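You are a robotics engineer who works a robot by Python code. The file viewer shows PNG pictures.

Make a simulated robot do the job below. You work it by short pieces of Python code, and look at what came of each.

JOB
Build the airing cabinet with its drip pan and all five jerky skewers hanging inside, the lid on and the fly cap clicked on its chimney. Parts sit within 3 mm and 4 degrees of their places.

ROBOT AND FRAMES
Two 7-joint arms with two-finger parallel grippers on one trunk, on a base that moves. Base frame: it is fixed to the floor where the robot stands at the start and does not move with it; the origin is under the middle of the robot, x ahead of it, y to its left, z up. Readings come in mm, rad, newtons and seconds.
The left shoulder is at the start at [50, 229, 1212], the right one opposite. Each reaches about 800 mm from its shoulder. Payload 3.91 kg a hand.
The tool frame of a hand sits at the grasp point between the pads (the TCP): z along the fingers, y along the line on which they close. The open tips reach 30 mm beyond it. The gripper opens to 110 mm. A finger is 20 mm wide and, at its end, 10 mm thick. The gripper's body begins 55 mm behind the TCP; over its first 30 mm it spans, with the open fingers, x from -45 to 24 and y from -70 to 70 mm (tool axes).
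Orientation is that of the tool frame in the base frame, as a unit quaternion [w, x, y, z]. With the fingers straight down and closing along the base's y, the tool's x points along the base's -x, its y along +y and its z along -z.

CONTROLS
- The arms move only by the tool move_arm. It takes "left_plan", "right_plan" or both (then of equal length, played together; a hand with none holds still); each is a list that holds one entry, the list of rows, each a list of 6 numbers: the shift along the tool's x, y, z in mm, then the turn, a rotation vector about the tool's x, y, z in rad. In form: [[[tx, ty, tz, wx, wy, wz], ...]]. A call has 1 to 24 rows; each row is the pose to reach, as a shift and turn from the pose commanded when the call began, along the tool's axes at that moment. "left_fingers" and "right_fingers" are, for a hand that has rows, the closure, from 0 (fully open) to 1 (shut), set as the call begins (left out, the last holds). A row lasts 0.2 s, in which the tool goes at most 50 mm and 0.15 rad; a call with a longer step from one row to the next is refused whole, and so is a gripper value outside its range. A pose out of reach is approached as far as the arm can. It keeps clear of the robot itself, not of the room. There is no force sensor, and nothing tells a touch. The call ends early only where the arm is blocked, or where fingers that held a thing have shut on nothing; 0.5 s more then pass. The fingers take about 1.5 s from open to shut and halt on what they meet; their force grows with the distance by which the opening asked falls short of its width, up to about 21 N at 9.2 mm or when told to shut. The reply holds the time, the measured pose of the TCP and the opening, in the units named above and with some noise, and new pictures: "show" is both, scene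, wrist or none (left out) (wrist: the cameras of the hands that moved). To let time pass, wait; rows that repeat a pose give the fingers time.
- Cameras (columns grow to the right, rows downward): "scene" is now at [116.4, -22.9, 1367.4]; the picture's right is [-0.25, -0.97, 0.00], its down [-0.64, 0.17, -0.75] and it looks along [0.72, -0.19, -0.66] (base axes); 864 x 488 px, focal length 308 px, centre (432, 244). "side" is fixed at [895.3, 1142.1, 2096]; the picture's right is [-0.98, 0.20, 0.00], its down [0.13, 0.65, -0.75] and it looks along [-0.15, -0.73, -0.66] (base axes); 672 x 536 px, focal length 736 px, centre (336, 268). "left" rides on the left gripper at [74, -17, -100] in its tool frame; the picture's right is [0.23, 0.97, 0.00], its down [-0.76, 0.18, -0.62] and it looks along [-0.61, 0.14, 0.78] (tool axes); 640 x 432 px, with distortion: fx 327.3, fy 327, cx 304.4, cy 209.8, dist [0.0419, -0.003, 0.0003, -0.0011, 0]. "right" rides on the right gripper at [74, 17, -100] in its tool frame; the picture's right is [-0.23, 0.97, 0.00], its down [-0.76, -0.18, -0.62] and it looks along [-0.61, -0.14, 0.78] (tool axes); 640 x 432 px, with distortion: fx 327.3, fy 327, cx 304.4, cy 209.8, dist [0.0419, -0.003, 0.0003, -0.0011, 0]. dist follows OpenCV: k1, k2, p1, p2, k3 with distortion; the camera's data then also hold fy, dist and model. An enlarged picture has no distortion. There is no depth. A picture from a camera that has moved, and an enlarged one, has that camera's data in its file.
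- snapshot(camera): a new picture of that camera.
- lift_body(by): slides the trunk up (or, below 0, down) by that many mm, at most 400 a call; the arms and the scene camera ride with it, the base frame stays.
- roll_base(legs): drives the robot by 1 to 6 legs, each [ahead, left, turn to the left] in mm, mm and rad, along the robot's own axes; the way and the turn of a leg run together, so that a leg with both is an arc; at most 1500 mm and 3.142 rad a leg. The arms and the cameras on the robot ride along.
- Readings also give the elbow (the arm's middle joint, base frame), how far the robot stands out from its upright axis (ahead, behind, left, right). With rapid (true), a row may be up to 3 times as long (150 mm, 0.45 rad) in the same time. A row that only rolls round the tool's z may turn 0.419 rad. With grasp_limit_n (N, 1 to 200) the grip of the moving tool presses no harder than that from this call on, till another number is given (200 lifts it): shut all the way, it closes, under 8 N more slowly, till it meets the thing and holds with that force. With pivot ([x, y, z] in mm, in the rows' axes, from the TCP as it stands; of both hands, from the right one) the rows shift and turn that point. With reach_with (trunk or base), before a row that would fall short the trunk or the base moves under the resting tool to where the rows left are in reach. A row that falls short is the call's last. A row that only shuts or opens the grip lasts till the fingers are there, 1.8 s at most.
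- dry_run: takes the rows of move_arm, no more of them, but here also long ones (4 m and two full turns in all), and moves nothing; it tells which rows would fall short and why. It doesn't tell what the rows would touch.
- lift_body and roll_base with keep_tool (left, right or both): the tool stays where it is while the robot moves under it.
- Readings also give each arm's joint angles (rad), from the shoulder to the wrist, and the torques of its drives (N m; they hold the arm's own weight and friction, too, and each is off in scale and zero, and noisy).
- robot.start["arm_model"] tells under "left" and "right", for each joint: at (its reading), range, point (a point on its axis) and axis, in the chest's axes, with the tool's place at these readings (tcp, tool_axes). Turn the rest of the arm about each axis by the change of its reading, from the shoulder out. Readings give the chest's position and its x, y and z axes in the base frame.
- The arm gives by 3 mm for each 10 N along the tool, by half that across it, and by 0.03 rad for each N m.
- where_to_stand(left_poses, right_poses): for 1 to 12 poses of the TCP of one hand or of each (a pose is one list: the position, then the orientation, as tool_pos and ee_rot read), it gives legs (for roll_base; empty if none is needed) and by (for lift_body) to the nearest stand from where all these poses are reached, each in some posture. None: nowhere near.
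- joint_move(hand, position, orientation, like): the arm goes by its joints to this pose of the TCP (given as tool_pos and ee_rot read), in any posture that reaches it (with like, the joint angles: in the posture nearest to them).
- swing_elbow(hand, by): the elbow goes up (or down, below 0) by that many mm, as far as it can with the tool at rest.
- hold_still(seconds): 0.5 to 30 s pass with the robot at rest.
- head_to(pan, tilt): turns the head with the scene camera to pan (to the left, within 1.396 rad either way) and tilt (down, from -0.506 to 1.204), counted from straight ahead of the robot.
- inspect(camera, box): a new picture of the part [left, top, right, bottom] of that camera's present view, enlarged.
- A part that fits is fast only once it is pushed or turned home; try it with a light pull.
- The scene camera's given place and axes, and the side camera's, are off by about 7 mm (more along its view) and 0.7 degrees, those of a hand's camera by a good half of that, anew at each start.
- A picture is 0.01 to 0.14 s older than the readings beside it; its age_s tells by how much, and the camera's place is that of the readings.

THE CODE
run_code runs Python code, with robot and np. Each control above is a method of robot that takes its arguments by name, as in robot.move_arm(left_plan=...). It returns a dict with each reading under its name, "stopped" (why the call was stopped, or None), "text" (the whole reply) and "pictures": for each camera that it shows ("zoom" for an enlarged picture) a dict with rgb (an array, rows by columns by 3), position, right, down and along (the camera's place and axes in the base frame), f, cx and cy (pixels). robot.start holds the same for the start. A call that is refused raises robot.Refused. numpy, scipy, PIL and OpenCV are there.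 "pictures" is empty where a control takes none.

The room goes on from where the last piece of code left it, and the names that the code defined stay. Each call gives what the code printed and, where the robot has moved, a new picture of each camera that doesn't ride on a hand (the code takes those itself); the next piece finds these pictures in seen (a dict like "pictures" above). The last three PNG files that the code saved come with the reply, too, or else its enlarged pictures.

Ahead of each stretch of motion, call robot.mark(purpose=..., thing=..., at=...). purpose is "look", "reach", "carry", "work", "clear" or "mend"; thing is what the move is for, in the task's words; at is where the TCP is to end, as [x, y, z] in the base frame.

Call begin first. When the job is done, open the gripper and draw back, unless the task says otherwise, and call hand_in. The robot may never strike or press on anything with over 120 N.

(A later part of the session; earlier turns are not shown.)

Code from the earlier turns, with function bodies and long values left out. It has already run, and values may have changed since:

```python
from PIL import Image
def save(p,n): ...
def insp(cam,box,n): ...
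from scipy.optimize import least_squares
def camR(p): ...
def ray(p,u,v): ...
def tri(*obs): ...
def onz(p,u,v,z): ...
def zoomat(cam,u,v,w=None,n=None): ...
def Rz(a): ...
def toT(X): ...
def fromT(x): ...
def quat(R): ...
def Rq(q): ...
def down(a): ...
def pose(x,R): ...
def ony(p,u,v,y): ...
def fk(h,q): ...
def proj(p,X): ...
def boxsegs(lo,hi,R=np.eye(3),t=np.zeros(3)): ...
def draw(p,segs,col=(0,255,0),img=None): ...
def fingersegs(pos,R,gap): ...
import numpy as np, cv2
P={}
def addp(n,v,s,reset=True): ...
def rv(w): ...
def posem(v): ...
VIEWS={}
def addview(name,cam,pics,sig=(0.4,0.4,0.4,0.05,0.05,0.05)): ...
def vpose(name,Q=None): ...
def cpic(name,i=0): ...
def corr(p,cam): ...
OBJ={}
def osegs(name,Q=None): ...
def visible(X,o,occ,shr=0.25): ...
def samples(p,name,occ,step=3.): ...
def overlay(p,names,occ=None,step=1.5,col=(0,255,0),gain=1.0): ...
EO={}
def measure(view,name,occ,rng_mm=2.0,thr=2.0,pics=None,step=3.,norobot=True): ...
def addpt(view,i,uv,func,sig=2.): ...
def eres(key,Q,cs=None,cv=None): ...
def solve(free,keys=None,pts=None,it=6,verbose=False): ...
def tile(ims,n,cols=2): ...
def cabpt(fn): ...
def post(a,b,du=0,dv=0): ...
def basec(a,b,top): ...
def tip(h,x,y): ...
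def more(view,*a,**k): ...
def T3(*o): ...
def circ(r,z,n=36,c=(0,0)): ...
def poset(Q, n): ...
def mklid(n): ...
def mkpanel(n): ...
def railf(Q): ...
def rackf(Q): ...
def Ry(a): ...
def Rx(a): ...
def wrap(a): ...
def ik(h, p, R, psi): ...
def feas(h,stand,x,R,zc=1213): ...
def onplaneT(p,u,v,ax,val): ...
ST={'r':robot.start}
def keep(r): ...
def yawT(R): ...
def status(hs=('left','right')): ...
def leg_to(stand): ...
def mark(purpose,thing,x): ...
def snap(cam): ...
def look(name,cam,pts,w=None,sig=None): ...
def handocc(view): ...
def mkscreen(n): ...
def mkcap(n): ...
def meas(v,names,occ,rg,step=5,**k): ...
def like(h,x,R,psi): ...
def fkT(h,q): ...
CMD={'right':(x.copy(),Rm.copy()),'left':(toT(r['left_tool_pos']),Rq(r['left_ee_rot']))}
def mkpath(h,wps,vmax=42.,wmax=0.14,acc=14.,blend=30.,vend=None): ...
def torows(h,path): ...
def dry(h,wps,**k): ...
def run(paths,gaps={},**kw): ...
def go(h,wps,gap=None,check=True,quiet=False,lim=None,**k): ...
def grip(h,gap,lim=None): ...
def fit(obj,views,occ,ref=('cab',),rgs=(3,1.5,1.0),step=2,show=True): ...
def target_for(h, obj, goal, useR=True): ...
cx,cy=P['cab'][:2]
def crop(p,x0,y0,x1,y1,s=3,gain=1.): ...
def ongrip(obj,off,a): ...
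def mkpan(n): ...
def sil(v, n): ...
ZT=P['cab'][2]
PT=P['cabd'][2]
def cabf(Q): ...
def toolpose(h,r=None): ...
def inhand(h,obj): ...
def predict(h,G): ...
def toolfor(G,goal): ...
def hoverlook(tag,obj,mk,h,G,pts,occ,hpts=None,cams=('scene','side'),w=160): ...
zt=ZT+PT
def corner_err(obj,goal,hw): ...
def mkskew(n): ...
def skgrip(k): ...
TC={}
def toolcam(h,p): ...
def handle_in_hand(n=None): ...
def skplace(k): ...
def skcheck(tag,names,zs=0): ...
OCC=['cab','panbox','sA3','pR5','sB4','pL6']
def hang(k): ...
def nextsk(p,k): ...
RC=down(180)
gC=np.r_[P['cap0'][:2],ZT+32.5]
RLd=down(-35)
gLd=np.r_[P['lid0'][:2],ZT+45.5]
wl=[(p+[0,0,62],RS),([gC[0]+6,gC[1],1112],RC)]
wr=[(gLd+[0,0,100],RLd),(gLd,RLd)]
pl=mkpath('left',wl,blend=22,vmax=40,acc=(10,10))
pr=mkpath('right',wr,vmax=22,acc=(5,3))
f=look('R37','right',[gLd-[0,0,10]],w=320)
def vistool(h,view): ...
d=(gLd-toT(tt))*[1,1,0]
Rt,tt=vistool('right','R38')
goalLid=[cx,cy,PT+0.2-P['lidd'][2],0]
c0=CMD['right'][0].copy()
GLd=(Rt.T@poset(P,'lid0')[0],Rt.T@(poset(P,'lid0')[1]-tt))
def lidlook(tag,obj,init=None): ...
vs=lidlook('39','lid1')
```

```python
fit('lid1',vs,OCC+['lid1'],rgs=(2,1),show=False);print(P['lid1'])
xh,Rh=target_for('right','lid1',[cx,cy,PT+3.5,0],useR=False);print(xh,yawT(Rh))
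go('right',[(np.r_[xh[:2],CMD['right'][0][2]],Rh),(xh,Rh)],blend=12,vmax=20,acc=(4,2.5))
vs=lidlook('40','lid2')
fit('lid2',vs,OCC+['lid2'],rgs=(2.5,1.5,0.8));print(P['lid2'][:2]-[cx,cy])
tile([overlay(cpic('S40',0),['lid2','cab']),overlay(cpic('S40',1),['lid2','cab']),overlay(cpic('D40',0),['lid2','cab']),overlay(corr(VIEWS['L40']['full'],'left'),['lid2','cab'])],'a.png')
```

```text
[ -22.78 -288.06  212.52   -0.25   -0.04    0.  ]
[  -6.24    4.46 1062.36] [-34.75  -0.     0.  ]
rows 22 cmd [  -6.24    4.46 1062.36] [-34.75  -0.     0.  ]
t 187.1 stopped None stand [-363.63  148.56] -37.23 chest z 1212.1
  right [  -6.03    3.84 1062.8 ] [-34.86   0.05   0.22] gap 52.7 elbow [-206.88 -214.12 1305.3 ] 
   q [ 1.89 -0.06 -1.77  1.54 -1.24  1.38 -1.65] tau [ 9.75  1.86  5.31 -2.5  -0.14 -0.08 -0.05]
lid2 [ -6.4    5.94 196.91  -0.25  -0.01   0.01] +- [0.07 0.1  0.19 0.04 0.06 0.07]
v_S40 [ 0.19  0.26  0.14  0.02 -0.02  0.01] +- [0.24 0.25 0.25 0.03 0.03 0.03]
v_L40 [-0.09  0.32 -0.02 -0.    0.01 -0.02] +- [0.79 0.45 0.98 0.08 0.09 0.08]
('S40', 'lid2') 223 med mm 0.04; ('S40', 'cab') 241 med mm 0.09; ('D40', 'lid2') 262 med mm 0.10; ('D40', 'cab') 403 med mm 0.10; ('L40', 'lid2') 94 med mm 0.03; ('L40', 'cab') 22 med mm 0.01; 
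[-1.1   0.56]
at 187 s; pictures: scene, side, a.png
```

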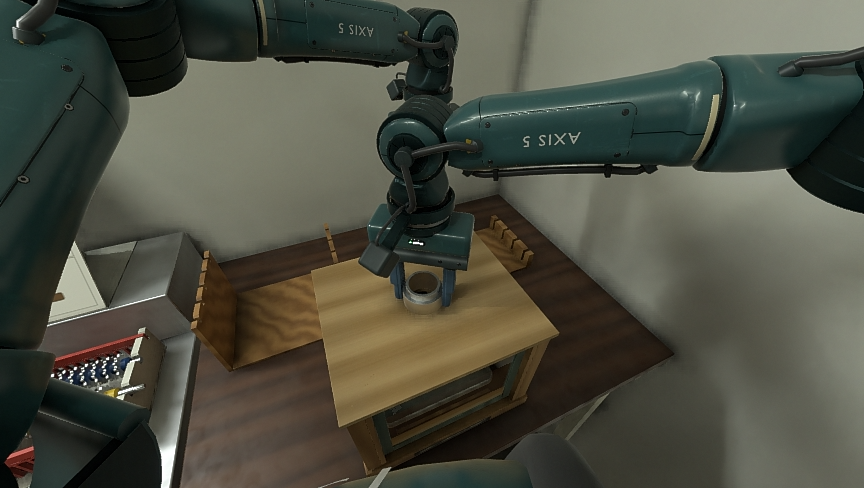

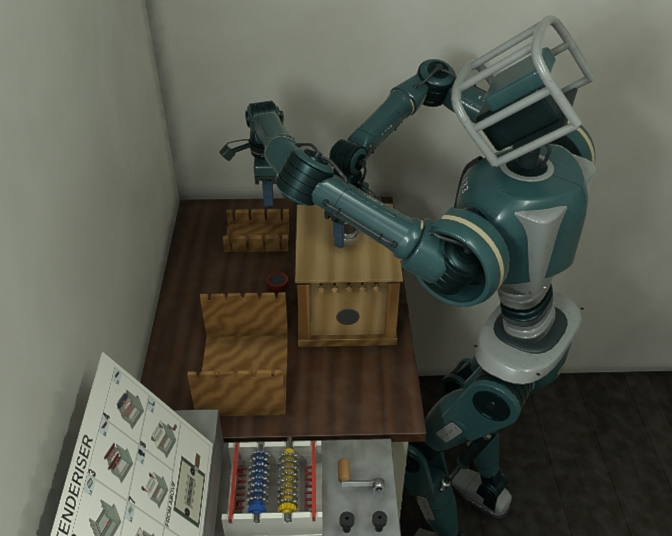

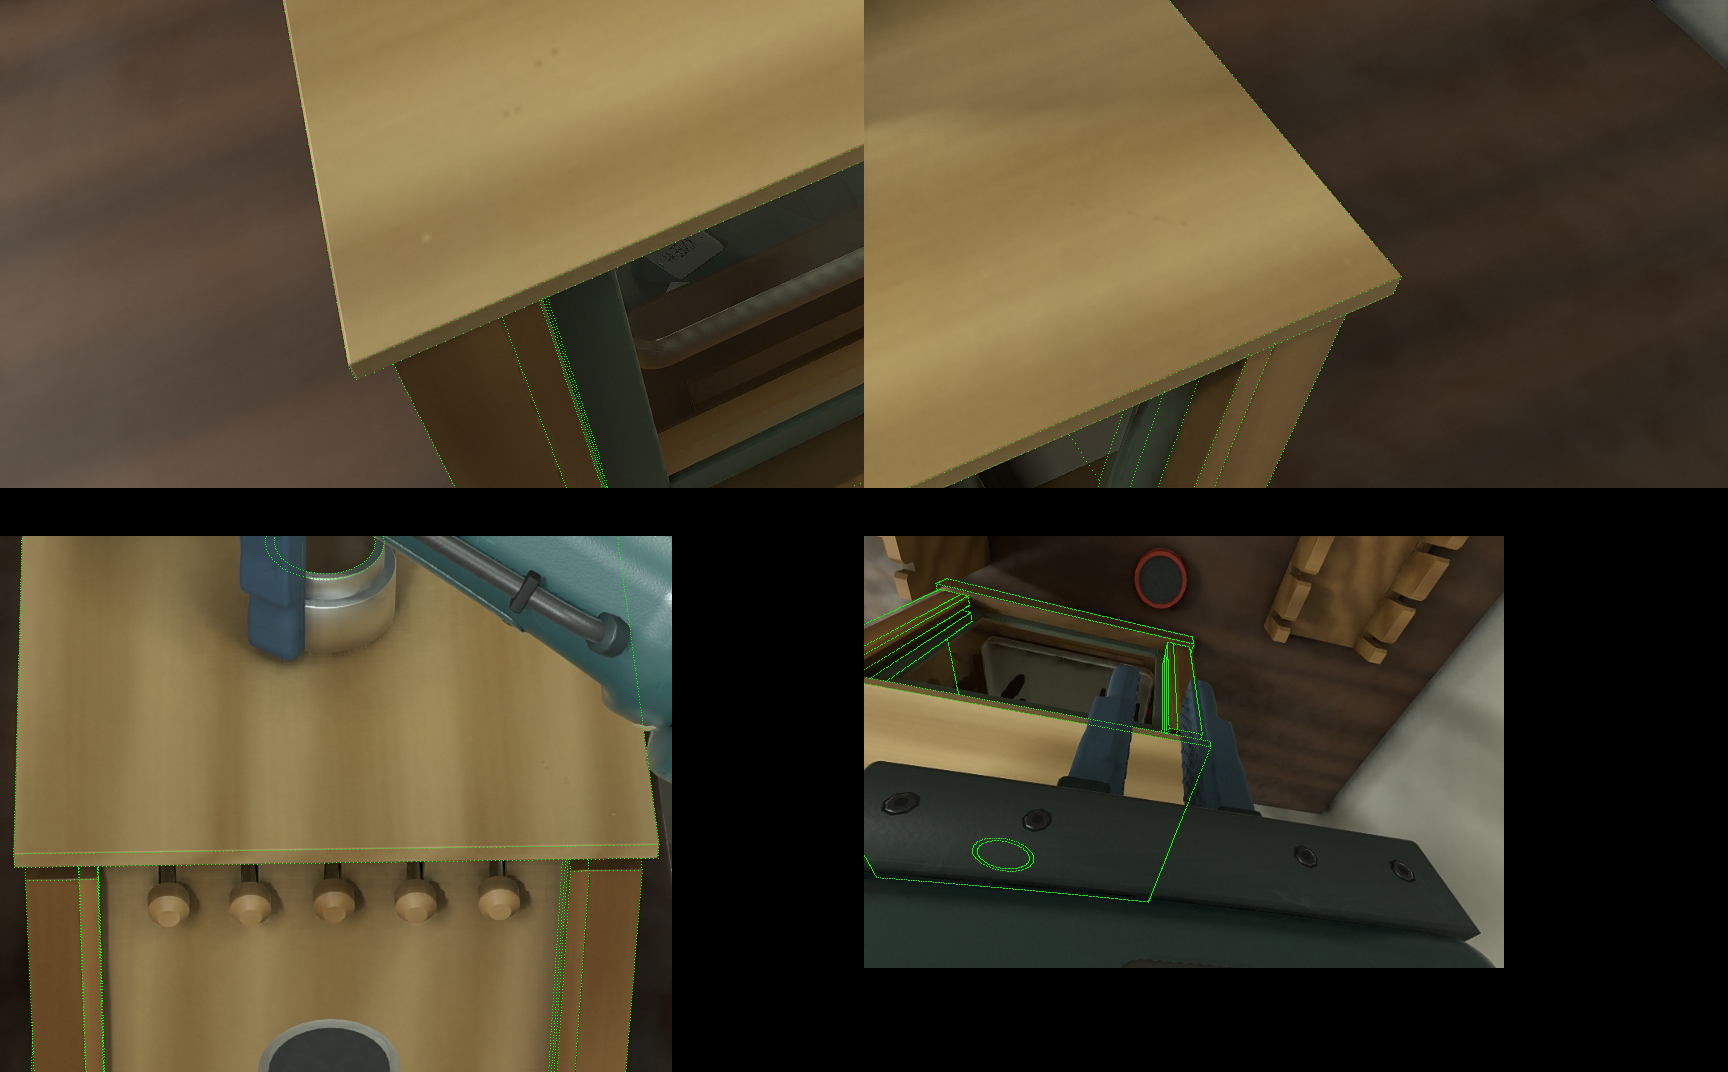

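```python
c0=CMD['right'][0].copy();Rh=Rz(np.radians(0.2))@Rh
dz=goalLid[2]-P['lid2'][2];print(dz)
go('right',[(c0+[0.8,-0.4,-2.5],Rh),(c0+[0.7,-0.4,dz-0.6],Rh)],vmax=3.5,acc=1.5,blend=0)
vs=lidlook('41','lid3',goalLid+[0,0])
fit('lid3',vs,OCC+['lid3'],rgs=(2.5,1.5,0.8));print(P['lid3'][:3]-goalLid[:3])
tile([overlay(cpic('S41',0),['lid3','cab']),overlay(cpic('S41',1),['lid3','cab']),overlay(cpic('D41',0),['lid3','cab']),cpic('L41',1)['rgb']],'a.png')
```

```text
-10.113850335622203
rows 6 cmd [  -5.54    4.06 1051.65] [-34.55  -0.     0.  ]
t 188.4 stopped None stand [-363.63  148.56] -37.23 chest z 1211.9
  right [  -3.79    4.93 1051.4 ] [-34.86   0.02   0.11] gap 52.7 elbow [-207.83 -210.93 1305.2 ] 
   q [ 1.88 -0.07 -1.79  1.54 -1.24  1.35 -1.65] tau [ 8.78  1.79  4.72 -2.13 -0.05 -0.1   0.01]
lid3 [ -5.02   5.18 187.2   -0.23   0.02  -0.03] +- [0.07 0.1  0.16 0.04 0.05 0.07]
v_S41 [ 0.1   0.24  0.24  0.02 -0.02 -0.  ] +- [0.24 0.25 0.24 0.03 0.03 0.03]
v_L41 [-0.32  0.17 -0.1  -0.01  0.01 -0.01] +- [0.6  0.46 0.72 0.08 0.09 0.07]
('S41', 'lid3') 227 med mm 0.04; ('S41', 'cab') 262 med mm 0.10; ('D41', 'lid3') 274 med mm 0.07; ('D41', 'cab') 398 med mm 0.09; ('L41', 'lid3') 97 med mm 0.02; ('L41', 'cab') 25 med mm 0.01; 
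[ 0.29 -0.2   0.4 ]
at 188 s; pictures: scene, side, a.png
```

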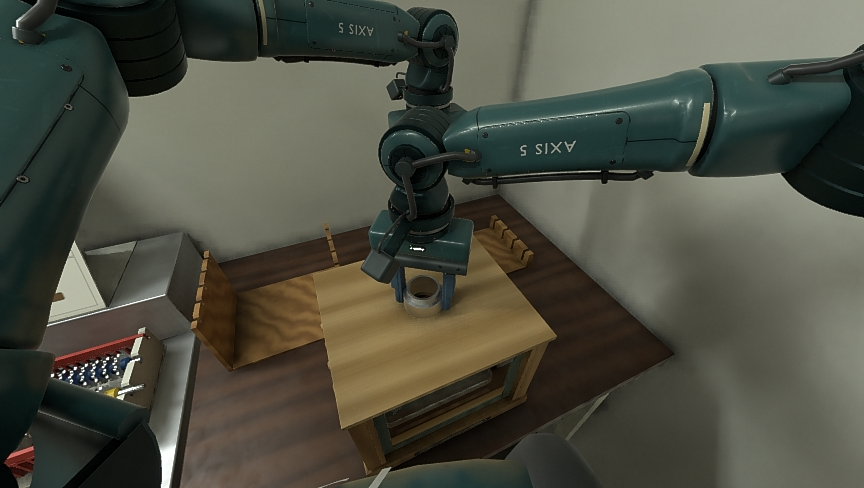

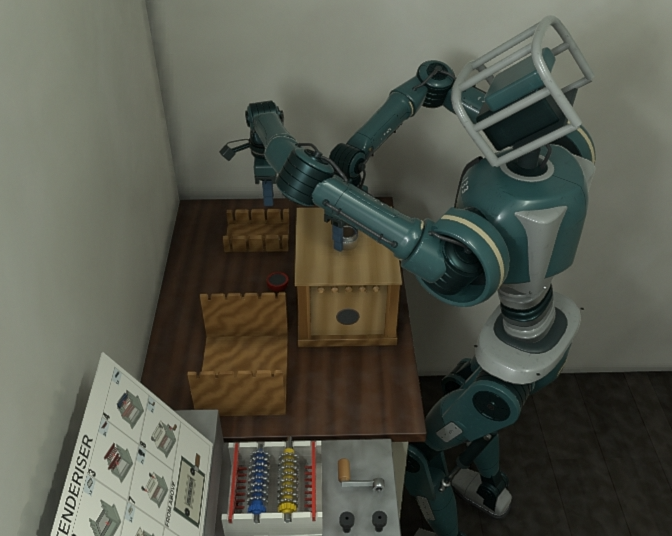

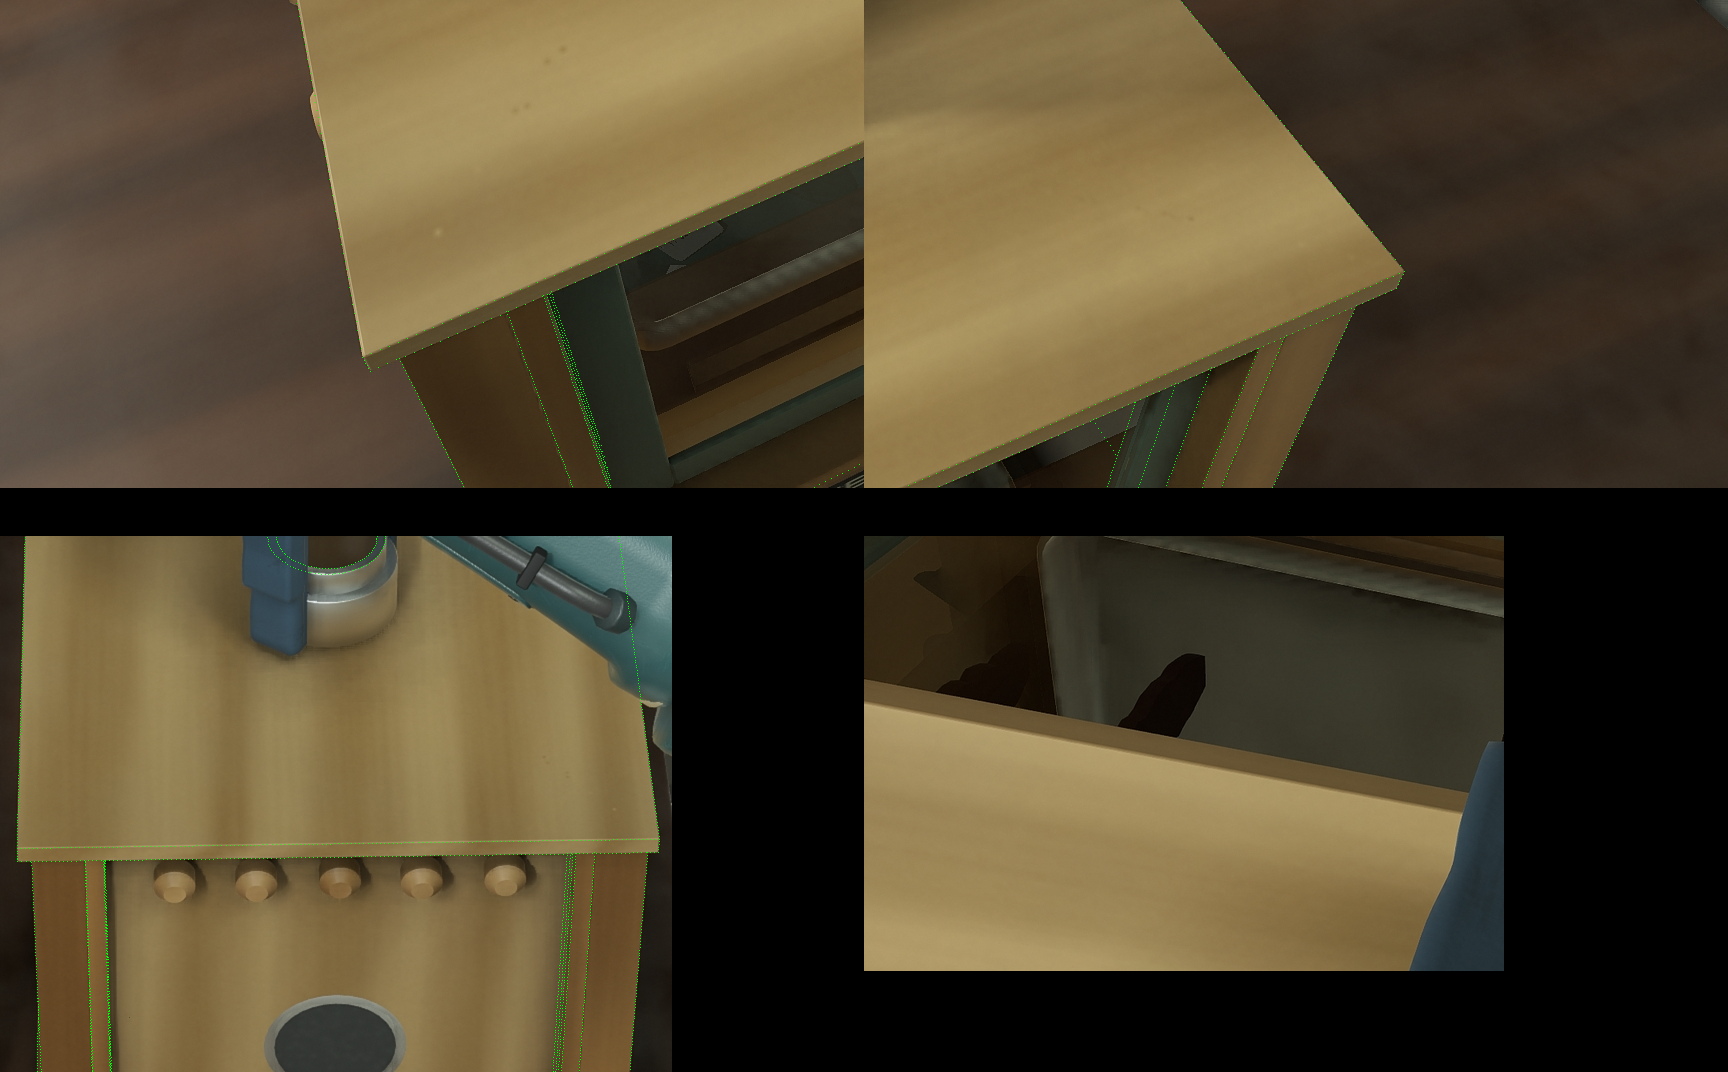

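```python
tl=toT(ST['r']['left_tool_pos'])
segs=[(fromT(tl+[du,0,-30]),fromT(tl+[du,0,240])) for du in (-54,0,54)]+[(fromT(tl+[-54,0,z]),fromT(tl+[54,0,z])) for z in (165,190)]
p=corr(zoomat('side',265,150,150),'side');Image.fromarray(draw(p,segs,img=np.clip(p['rgb']*1.5,0,255).astype(np.uint8))).save('a.png')
for psi in (10,30,50): print(like('left',gC,RC,psi))
```

```text
(array([ 1.37,  0.36, -1.81,  1.1 , -1.6 ,  1.21,  1.42]), np.float64(0.7538483535606519), array([ 100.7 ,  197.72, 1148.96]))
(array([ 1.55,  0.29, -2.17,  1.1 , -1.29,  1.03,  1.39]), np.float64(0.3978240658240755), array([  98.16,  175.64, 1192.97]))
(array([ 1.68,  0.17, -2.5 ,  1.1 , -0.93,  0.86,  1.29]), np.float64(0.06716432509029557), array([  82.93,  145.44, 1228.86]))
at 188 s; pictures: a.png
```

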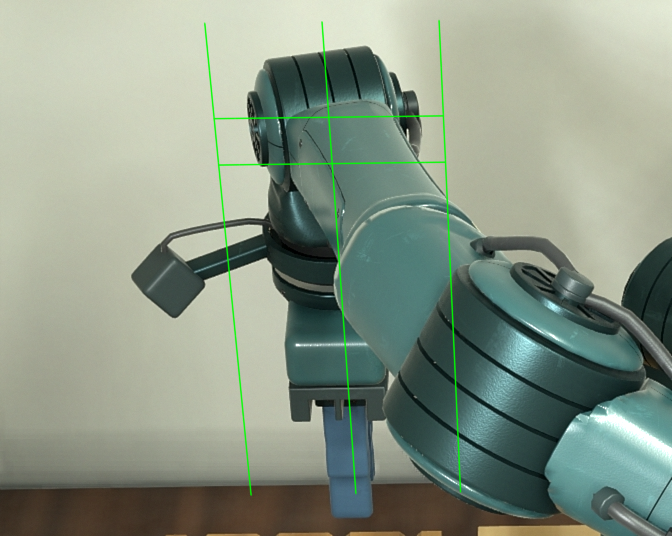

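```python
mark('clear','lid',[-50,-250,1125])
grip('right',80)
c0=CMD['right'][0].copy()
gC=np.r_[P['cap0'][:2],ZT+34]+[-0.3,1.3,0]
mark('reach','fly cap',gC)
wr=[(c0+[0,0,68],Rh),([-40,-250,1130],Rh)]
wl=[([173,gC[1],1040],RC),([173,gC[1],895],RC),(gC,RC)]
print(dry('right',wr),dry('left',wl))
pr=mkpath('right',wr,blend=25,vmax=34,acc=9);pl=mkpath('left',wl,blend=15,vmax=26,acc=(6,4));print(len(pr),len(pl))
run({'left':pl,'right':pr},{'left':76});status()
f=look('L42','left',[gC-[0,0,18]],w=220,sig=(1.5,1.5,1.5,.07,.07,.07))
for rg in (3,1.5,1): meas('L42',['cap0'],[],rg,step=1.5);solve(['v_L42'],keys=[('L42','cap0')],pts=[],verbose=rg==1)
Rt,tt=vistool('left','L42');print(toT(tt),yawT(Rt),P['cap0'])
tile([overlay(cpic('L42',0),['cap0']),f['rgb']],'a.png')
```

```text
t 189.2 stopped None stand [-363.63  148.56] -37.23 chest z 1211.8
  right [  -2.79    3.28 1051.4 ] [-34.86   0.02   0.11] gap 79.8 elbow [-202.46 -209.71 1302.7 ] 
   q [ 1.88 -0.07 -1.79  1.54 -1.25  1.35 -1.65] tau [ 9.09  1.61  4.81 -1.82 -0.04  0.07 -0.04]
(11, 'every row is in reach') (10, 'every row is in reach')
14 16
t 192.7 stopped None stand [-363.63  148.56] -37.23 chest z 1212.0
  left [164.99 -78.52 853.4 ] [179.94  -0.23  -0.02] gap 76.0 elbow [  97.88  175.2  1197.6 ] 
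   q [ 1.56  0.29 -2.19  1.11 -1.27  1.01  1.39] tau [15.77 -0.93  4.09 -1.34  0.23 -0.22 -0.03]
  right [ -40.28 -249.25 1130.7 ] [-34.86   0.02   0.11] gap 79.8 elbow [-331.1  -326.05 1311.3 ] 
   q [ 1.95  0.48 -1.78  1.49 -1.24  1.58 -2.22] tau [10.47 -0.04  4.52 -1.92 -0.07  0.   -0.01]
v_L42 [ 0.98  0.31  1.78  0.    0.   -0.  ] +- [0.3  0.21 0.45 0.07 0.07 0.07]
('L42', 'cap0') 91 med mm 0.34; 
[166.72 -79.52 854.47] [179.85  -0.19  -0.06] [163.96 -76.35   0.     0.  ]
at 193 s; pictures: scene, side, a.png
```

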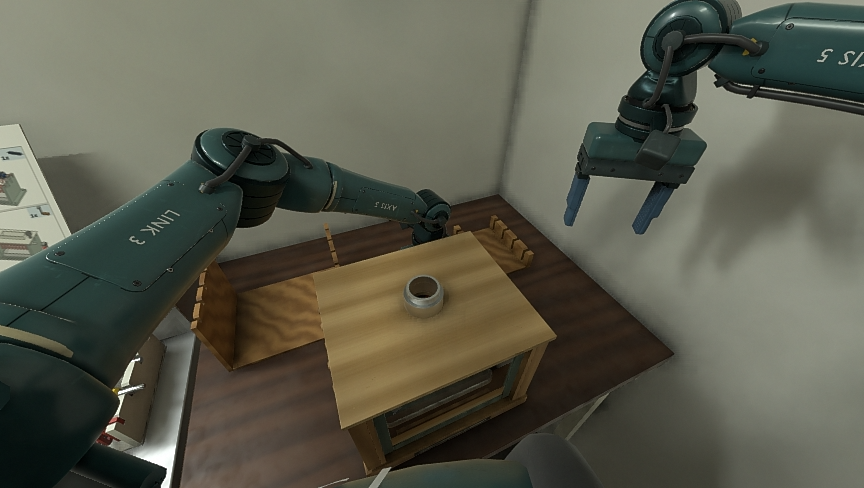

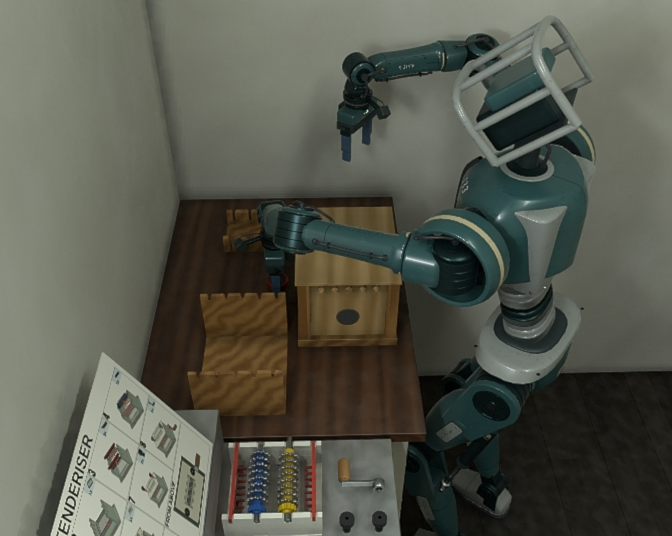

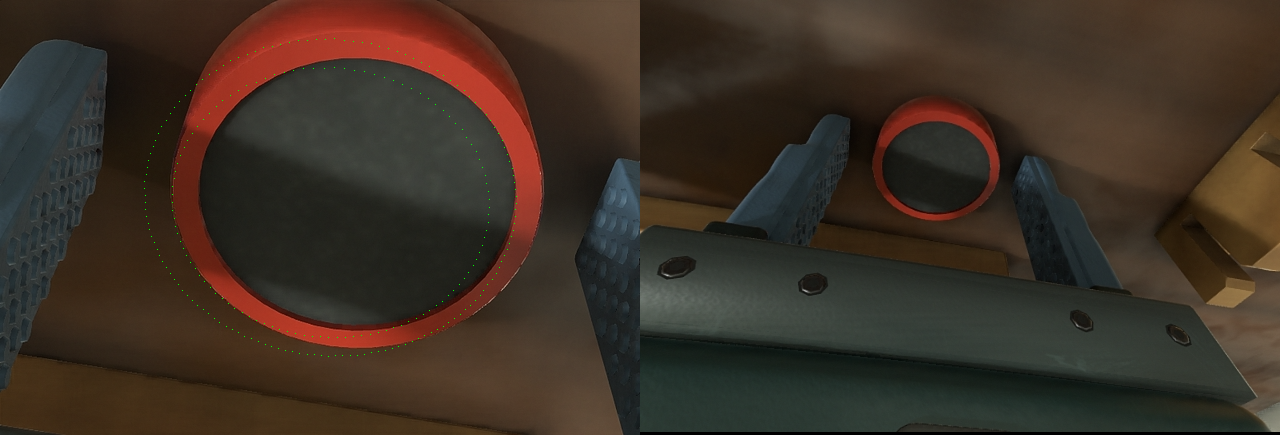

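```python
def cap_in_hand(z0=18.):
    p=toolcam('left',zoomat('left',298,160,230));im=cv2.GaussianBlur(p['rgb'],(3,3),0).astype(float)
    m=((im[...,0]>1.9*im[...,1]+3)&(im[...,0]>40)).astype(np.uint8)
    cs,hi=cv2.findContours(m,cv2.RETR_CCOMP,cv2.CHAIN_APPROX_NONE)
    c=max([c for c,h in zip(cs,hi[0]) if h[3]>=0],key=cv2.contourArea)[:,0]+.5
    o=p['position'];D=np.array([ray(p,*uv)[1] for uv in c])
    def res(x):
        X=o+D*((x[2]-o[2])/D[:,2])[:,None];return np.hypot(X[:,0]-x[0],X[:,1]-x[1])-23.05
    s=least_squares(res,[0,0,z0],loss='cauchy',f_scale=.15)
    return s.x,np.median(np.abs(s.fun)),draw(p,[(np.array(a),np.array(b)) for r_,dz in ((23,0),(27,0),(27,16)) for a,b in circ(r_,s.x[2]+dz,48,s.x[:2])])
xc,e,im=cap_in_hand();print(xc,e);Image.fromarray(im).save('a.png')
```

```text
[-1.91  0.52 21.16] 0.11307932649920005
at 193 s; pictures: a.png
```

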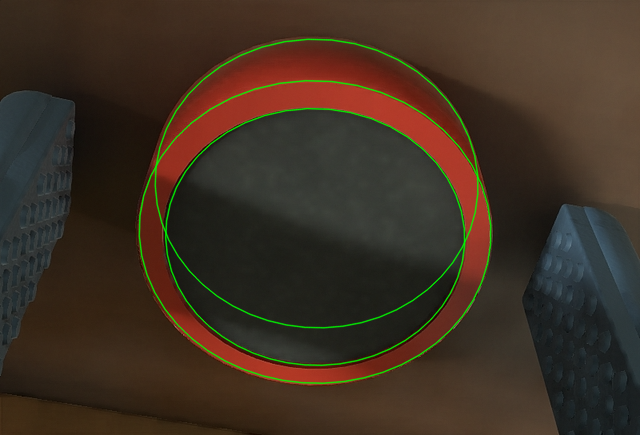

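```python
grip('left',0);assert 50<ST['r']['left_finger_gap']<55
xc0,e,im0=cap_in_hand();print(xc0,e)
vs=lidlook('43','lid4',P['lid3']);vs=[v for v in vs if v[0]!='L']
fit('lid4',vs,OCC+['lid4'],rgs=(2,1,0.8),show=False);print('lid',P['lid4'])
chim=np.r_[P['lid4'][:2],ZT+P['lid4'][2]+P['lidd'][4]]
xh=chim+[-0.4,1.2,34+4];mark('carry','fly cap',chim+[0,0,24])
c0=CMD['left'][0].copy()
go('left',[([173,c0[1],895],RC),([173,c0[1],1112],RC),(np.r_[xh[:2],1112],RC),(xh,RC)],blend=[15,35,12],vmax=30,acc=(6,3.5))
xc1,e,im=cap_in_hand();print(xc1,e)
addp('cap1',[chim[0],chim[1],chim[2]-ZT+4,0,0,0],[2,2,2,0,1,1]);mkcap('cap1')
look('S44','scene',[chim,[cx-100,cy+120,zt],[cx-100,cy-120,zt]]);look('D44','side',[chim,[cx,cy+110,zt]])
tile([im,overlay(cpic('S44',0),['cap1','lid4']),overlay(cpic('D44',0),['cap1','lid4']),cpic('S44',0)['rgb']],'a.png')
```

```text
t 193.9 stopped None stand [-363.63  148.56] -37.23 chest z 1212.0
  left [164.99 -78.52 853.4 ] [179.94  -0.23  -0.02] gap 53.0 elbow [  97.88  175.2  1197.6 ] 
   q [ 1.56  0.29 -2.19  1.11 -1.27  1.01  1.39] tau [15.64 -0.41  4.02 -1.42  0.29 -0.13  0.01]
[-1.95  0.31 20.75] 0.10997964101016677
nothing in view L43
lid [ -5.01   5.2  187.18  -0.24   0.01  -0.03]
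rows 23 cmd [  -5.41    6.4  1090.14] [180.  -0.   0.]
t 198.8 stopped None stand [-363.63  148.56] -37.23 chest z 1212.3
  left [  -4.9     3.73 1091.  ] [179.94  -0.23  -0.02] gap 53.0 elbow [  82.17  280.15 1367.6 ] 
   q [ 2.2   0.55 -2.05  2.04 -1.13  1.25  1.95] tau [10.37 -1.1   4.53 -2.03  0.27 -0.14  0.03]
[-1.42  0.12 19.34] 0.0777510751499193
at 199 s; pictures: scene, side, a.png
```

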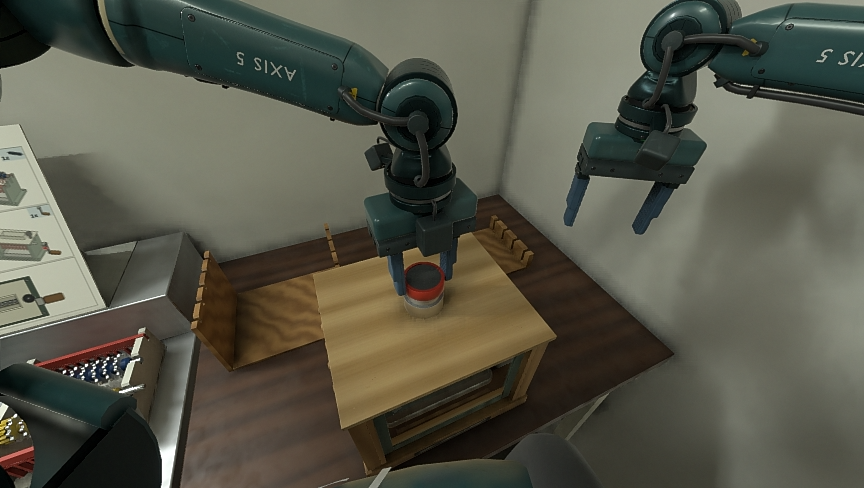

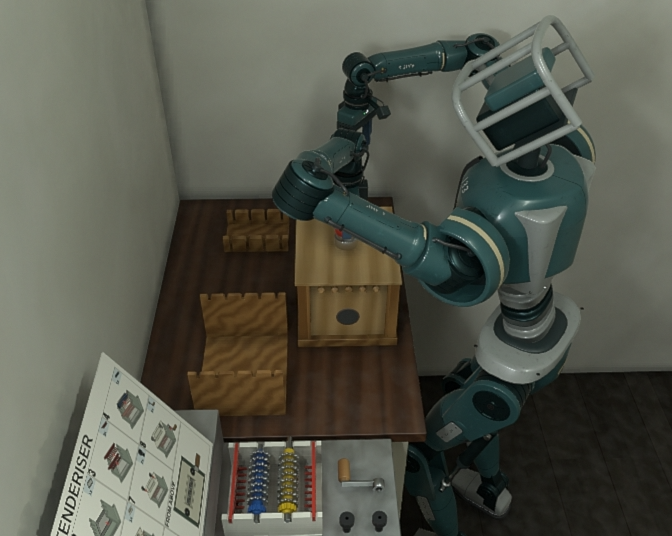

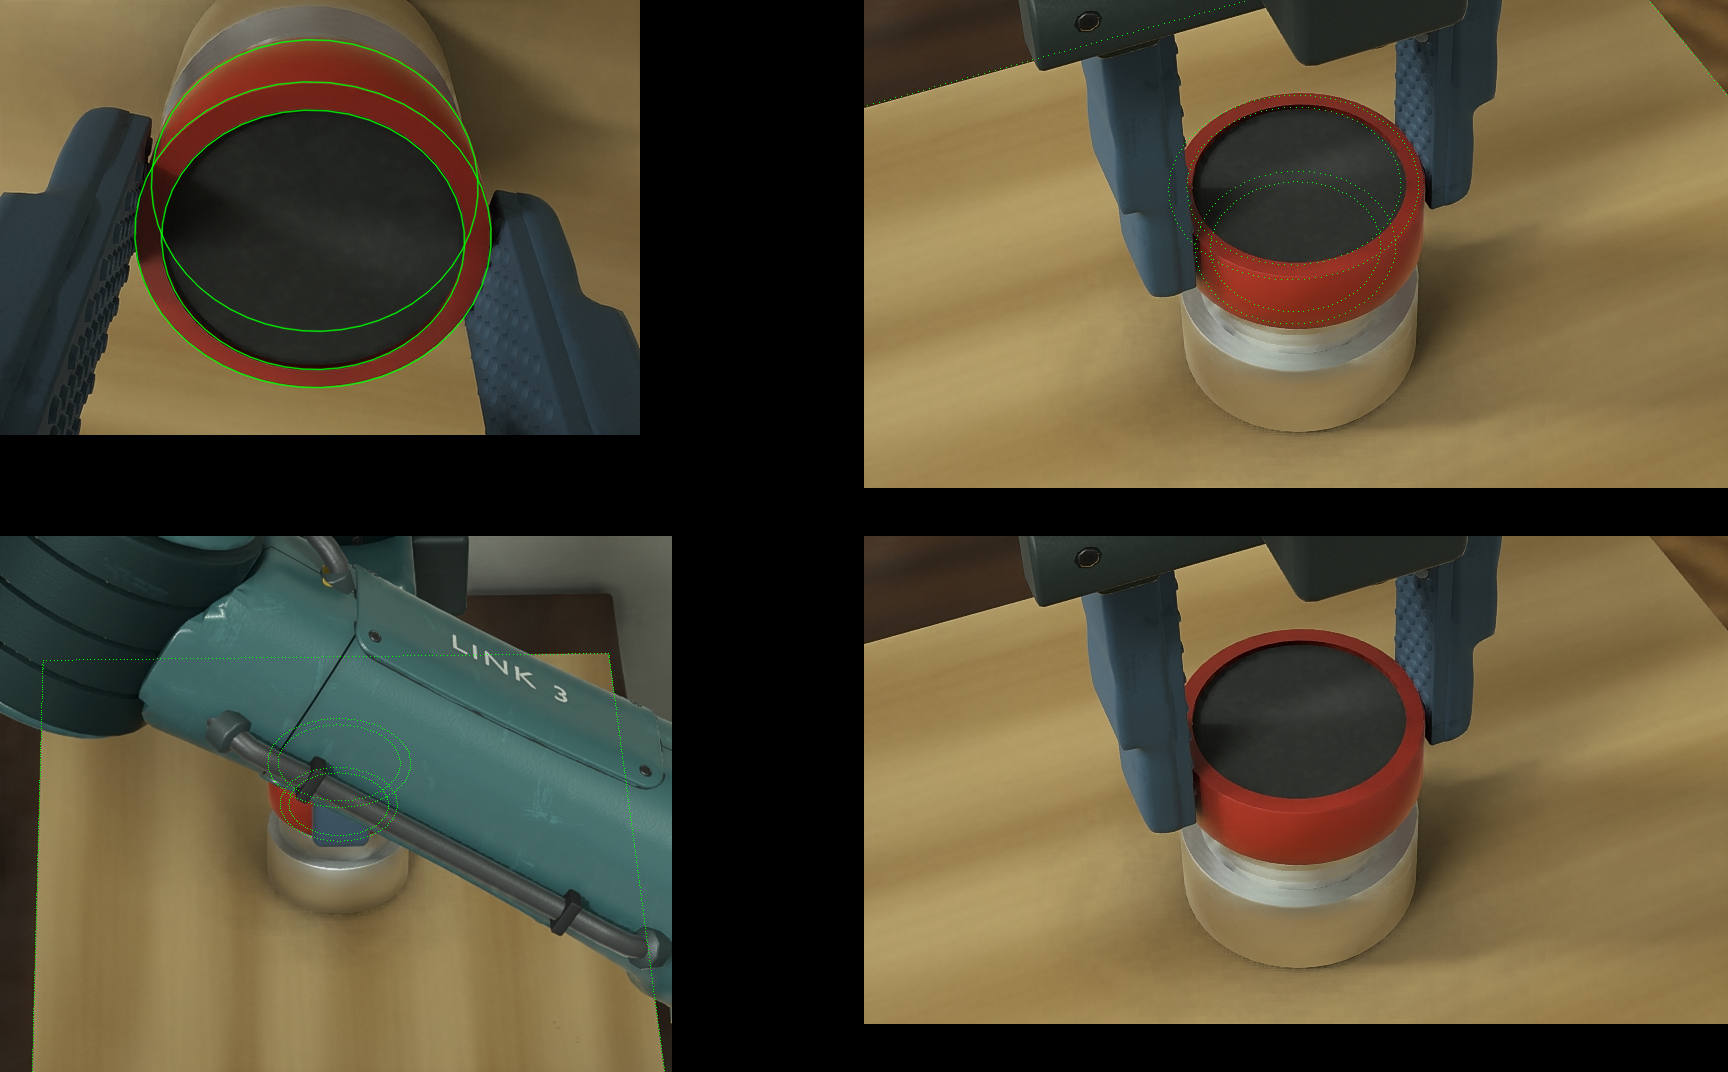

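```python
addp('chd',[27,34.5],[.5,1.5])
OBJ['schim']=lambda Q:(*poset(Q,'lid4'),[],circ(Q['chd'][0],Q['chd'][1],72))
def facing(v,n,amax=75,nseg=72):
    E=EO.get((v,n))
    if E is None: return
    S=osegs(n);c=S.mean((0,1));o=vpose(v)[1]-c;m=S.mean(1)-c
    cs=(m[:,:2]@o[:2])/np.linalg.norm(m[:,:2],axis=1)/np.linalg.norm(o[:2])
    EO[(v,n)]=E[cs[E[:,0].astype(int)]>np.cos(np.radians(amax))]
OBJ['schim0']=lambda Q:(*poset(Q,'lid0'),[],circ(Q['chd'][0],Q['chd'][1],72))
for rg in (1.5,0.8):
    for v in ('S0','D0','S22','S27','R37'): measure(v,'schim0',[],rg,step=1,norobot=False);facing(v,'schim0',85)
    solve(['chd'],keys=[(v,'schim0') for v in ('S0','D0','S22','S27','R37')],pts=[],verbose=rg<1)
def capfit(tag,obj):
    look('L'+tag,'left',[chim+[8,0,10]],w=230,sig=(2.5,2.5,1.5,.07,.07,.07))
    # start the hand view from the cap's place in the hand
    Rt,_=toolpose('left');tt=poset(P,obj)[1]+[0,0,16]-Rt@xc1;R,t=vpose('L'+tag);P['v_L'+tag][:3]+=tt+Rt@TC['left'][1]-t
    keys=[]
    for rg in (1.8,1.2,0.7):
        measure('S'+tag,'lid4',['lid4']+handocc('S'+tag),rg,pics=[1,2],step=3)
        for v in ('S'+tag,'L'+tag):
            measure(v,obj,handocc(v),rg,step=1,norobot=False);measure(v,'schim',handocc(v),rg,step=1,norobot=False);facing(v,'schim',60)
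        keys=[('S'+tag,'lid4')]+[(v,n) for v in ('S'+tag,'L'+tag) for n in (obj,'schim')]
        solve([obj,'v_S'+tag,'v_L'+tag],keys=keys,pts=[],verbose=rg<1)
    print('cap off',P[obj][:2]-chim[:2],'bottom above chimney top',P[obj][2]+ZT-chim[2])
    tile([overlay(cpic('S'+tag,0),[obj,'schim']),overlay(cpic('L'+tag,0),[obj,'schim'],step=.7)],'a.png')
P['cap1'][:3]+=[0,-0.6,0.5]
capfit('44','cap1')
```

```text
chd [26.47 34.06] +- [0.09 0.16]
('S0', 'schim0') 156 med mm 0.22; ('D0', 'schim0') 196 med mm 0.32; ('S22', 'schim0') 67 med mm 0.13; ('S27', 'schim0') 66 med mm 0.07; ('R37', 'schim0') 52 med mm 0.18; 
cap1 [ -5.13   4.53 236.69   0.     0.21  -0.15] +- [0.15 0.13 0.17 0.28 0.22]
v_S44 [ 0.16  0.22  0.12  0.01 -0.02  0.01] +- [0.25 0.26 0.25 0.04 0.04 0.03]
v_L44 [ 0.34  3.21  1.25  0.01  0.01 -0.  ] +- [0.2  0.22 0.39 0.07 0.07 0.07]
('S44', 'lid4') 134 med mm 0.07; ('S44', 'cap1') 242 med mm 0.06; ('S44', 'schim') 48 med mm 0.11; ('L44', 'cap1') 269 med mm 0.09; ('L44', 'schim') 48 med mm 0.04; 
cap off [-0.12 -0.67] bottom above chimney top 4.744361906473387
at 199 s; pictures: a.png
```

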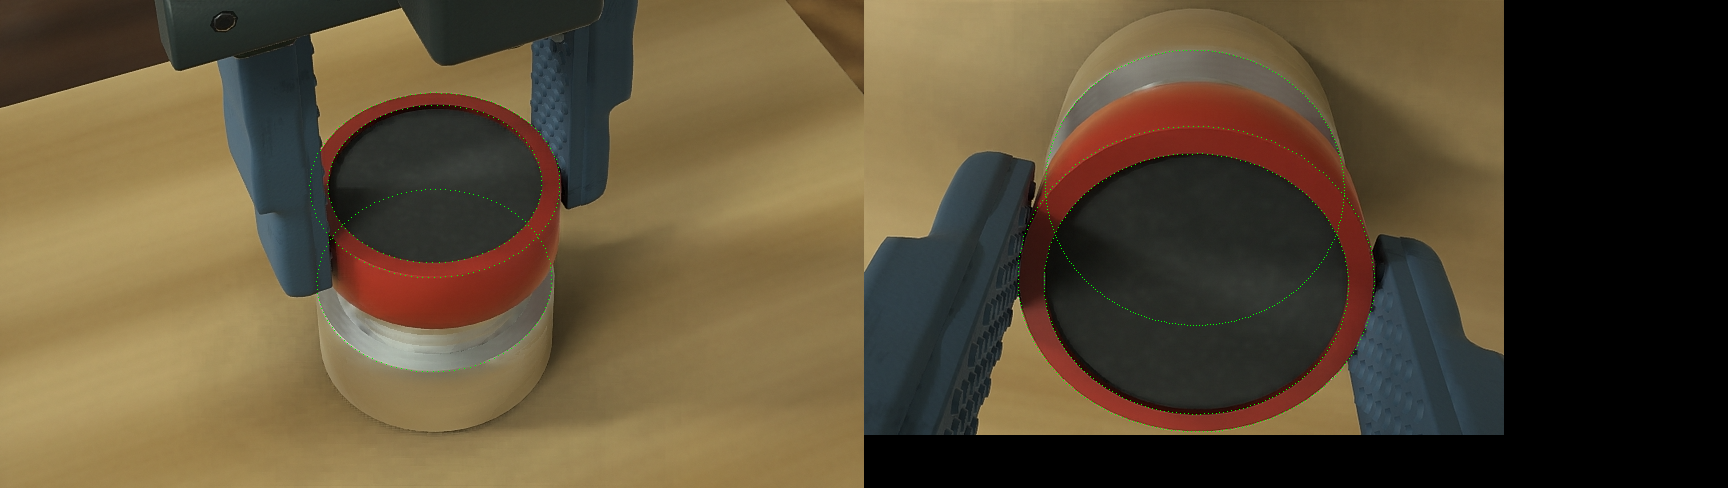

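```python
c0=CMD['left'][0].copy()
go('left',[(c0+[0.1,0.5,-2.5],RC),(c0+[0.1,0.5,-15],RC)],vmax=3.5,acc=1.5,blend=0)
def capcheck(tag,obj):
    global xc1
    xc1,e,im=cap_in_hand();print('in hand',xc1)
    z=ST['r']['left_tool_pos'][2]-34.2-ZT
    addp(obj,[chim[0],chim[1],z,0,0,0],[2,2,3,0,1,1]);mkcap(obj)
    look('S'+tag,'scene',[chim,[cx-100,cy+120,zt],[cx-100,cy-120,zt]]);capfit(tag,obj)
capcheck('45','cap2')
```

```text
rows 7 cmd [  -5.31    6.9  1075.14] [180.  -0.   0.]
t 200.4 stopped None stand [-363.63  148.56] -37.23 chest z 1212.5
  left [  -4.97    4.73 1078.1 ] [179.83  -0.32  -0.26] gap 53.0 elbow [  83.31  275.88 1362.9 ] 
   q [ 2.18  0.55 -2.06  2.06 -1.17  1.22  1.96] tau [ 7.82 -2.2   2.94 -1.2   0.14 -0.43  0.06]
in hand [-1.65  0.15 19.95]
cap2 [ -5.33   5.5  223.94   0.     0.13  -0.18] +- [0.14 0.14 0.17 0.28 0.23]
v_S45 [ 0.22  0.19  0.03  0.01 -0.01  0.01] +- [0.25 0.26 0.26 0.04 0.04 0.03]
v_L45 [-0.32  2.26 -0.14  0.    0.   -0.  ] +- [0.19 0.22 0.38 0.07 0.07 0.07]
('S45', 'lid4') 135 med mm 0.07; ('S45', 'cap2') 237 med mm 0.07; ('S45', 'schim') 47 med mm 0.24; ('L45', 'cap2') 274 med mm 0.09; ('L45', 'schim') 48 med mm 0.04; 
cap off [-0.32  0.3 ] bottom above chimney top -8.005684785798167
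at 200 s; pictures: scene, side, a.png
```

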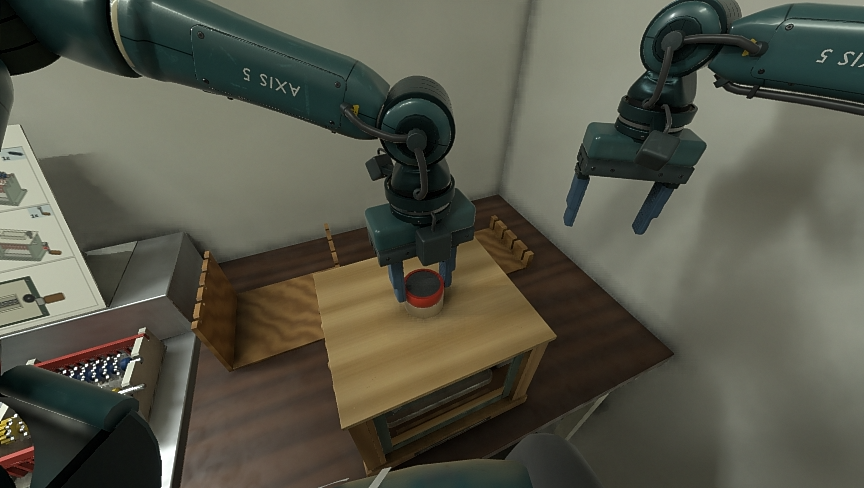

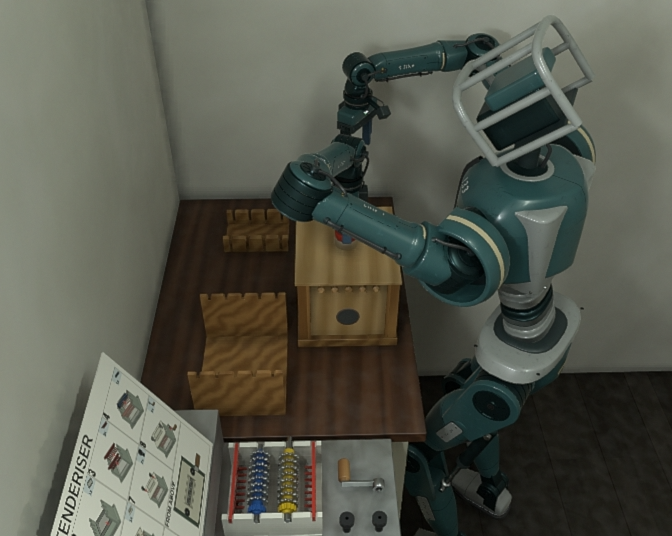

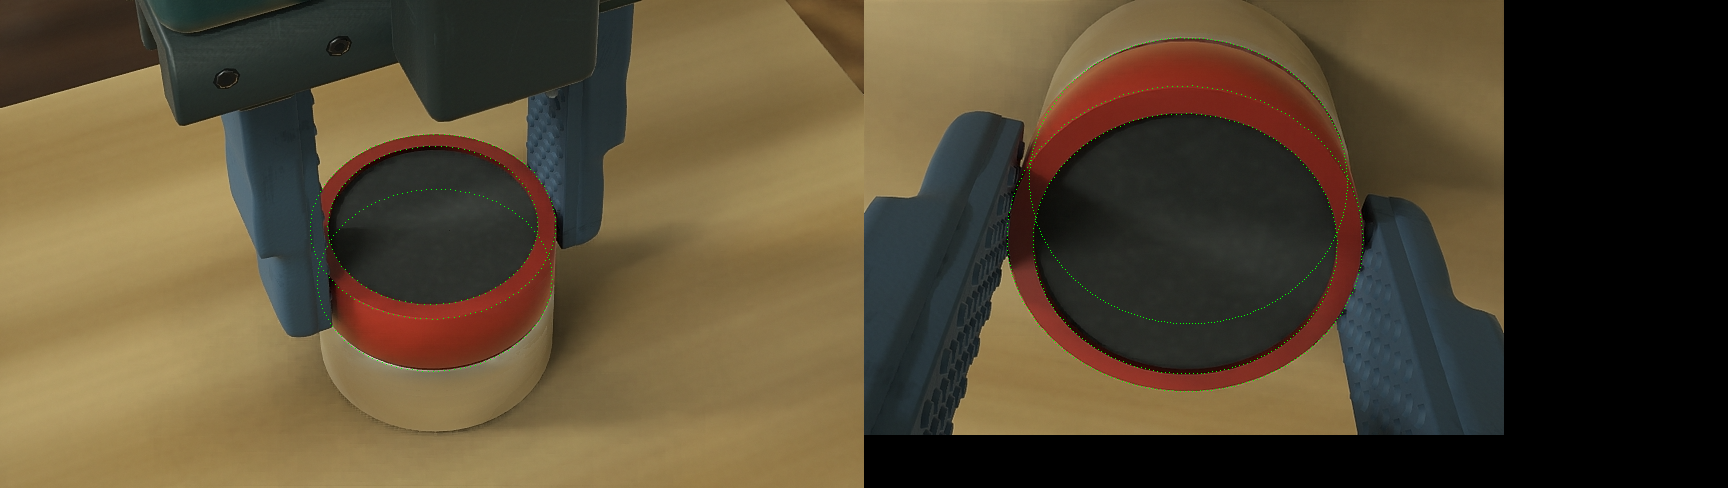

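```python
mark('work','fly cap',chim+[0,0,24])
c1=CMD['left'][0].copy()
go('left',[(c1+[0,0,-6],RC)],vmax=1.5,acc=1.5)
capcheck('46','cap3')
```

```text
rows 5 cmd [  -5.31    6.9  1069.14] [180.  -0.   0.]
t 201.7 stopped None stand [-363.63  148.56] -37.23 chest z 1212.2
  left [  -4.59    4.29 1077.3 ] [179.94  -0.45  -0.15] gap 53.2 elbow [  83.95  275.69 1361.8 ] 
   q [ 2.18  0.55 -2.07  2.06 -1.17  1.22  1.96] tau [ 5.45 -2.72  1.3  -0.47  0.22 -0.73  0.04]
in hand [-1.55  0.16 19.33]
cap3 [ -5.06   5.22 222.93   0.     0.16  -0.2 ] +- [0.15 0.14 0.17 0.28 0.23]
v_S46 [ 0.28  0.19  0.09  0.01 -0.02  0.02] +- [0.25 0.26 0.26 0.04 0.04 0.03]
v_L46 [-0.77  3.86  2.04  0.01  0.01 -0.  ] +- [0.19 0.22 0.38 0.07 0.07 0.07]
('S46', 'lid4') 137 med mm 0.07; ('S46', 'cap3') 238 med mm 0.07; ('S46', 'schim') 46 med mm 0.26; ('L46', 'cap3') 272 med mm 0.08; ('L46', 'schim') 48 med mm 0.07; 
cap off [-0.05  0.02] bottom above chimney top -9.014730694814034
at 202 s; pictures: scene, side, a.png
```

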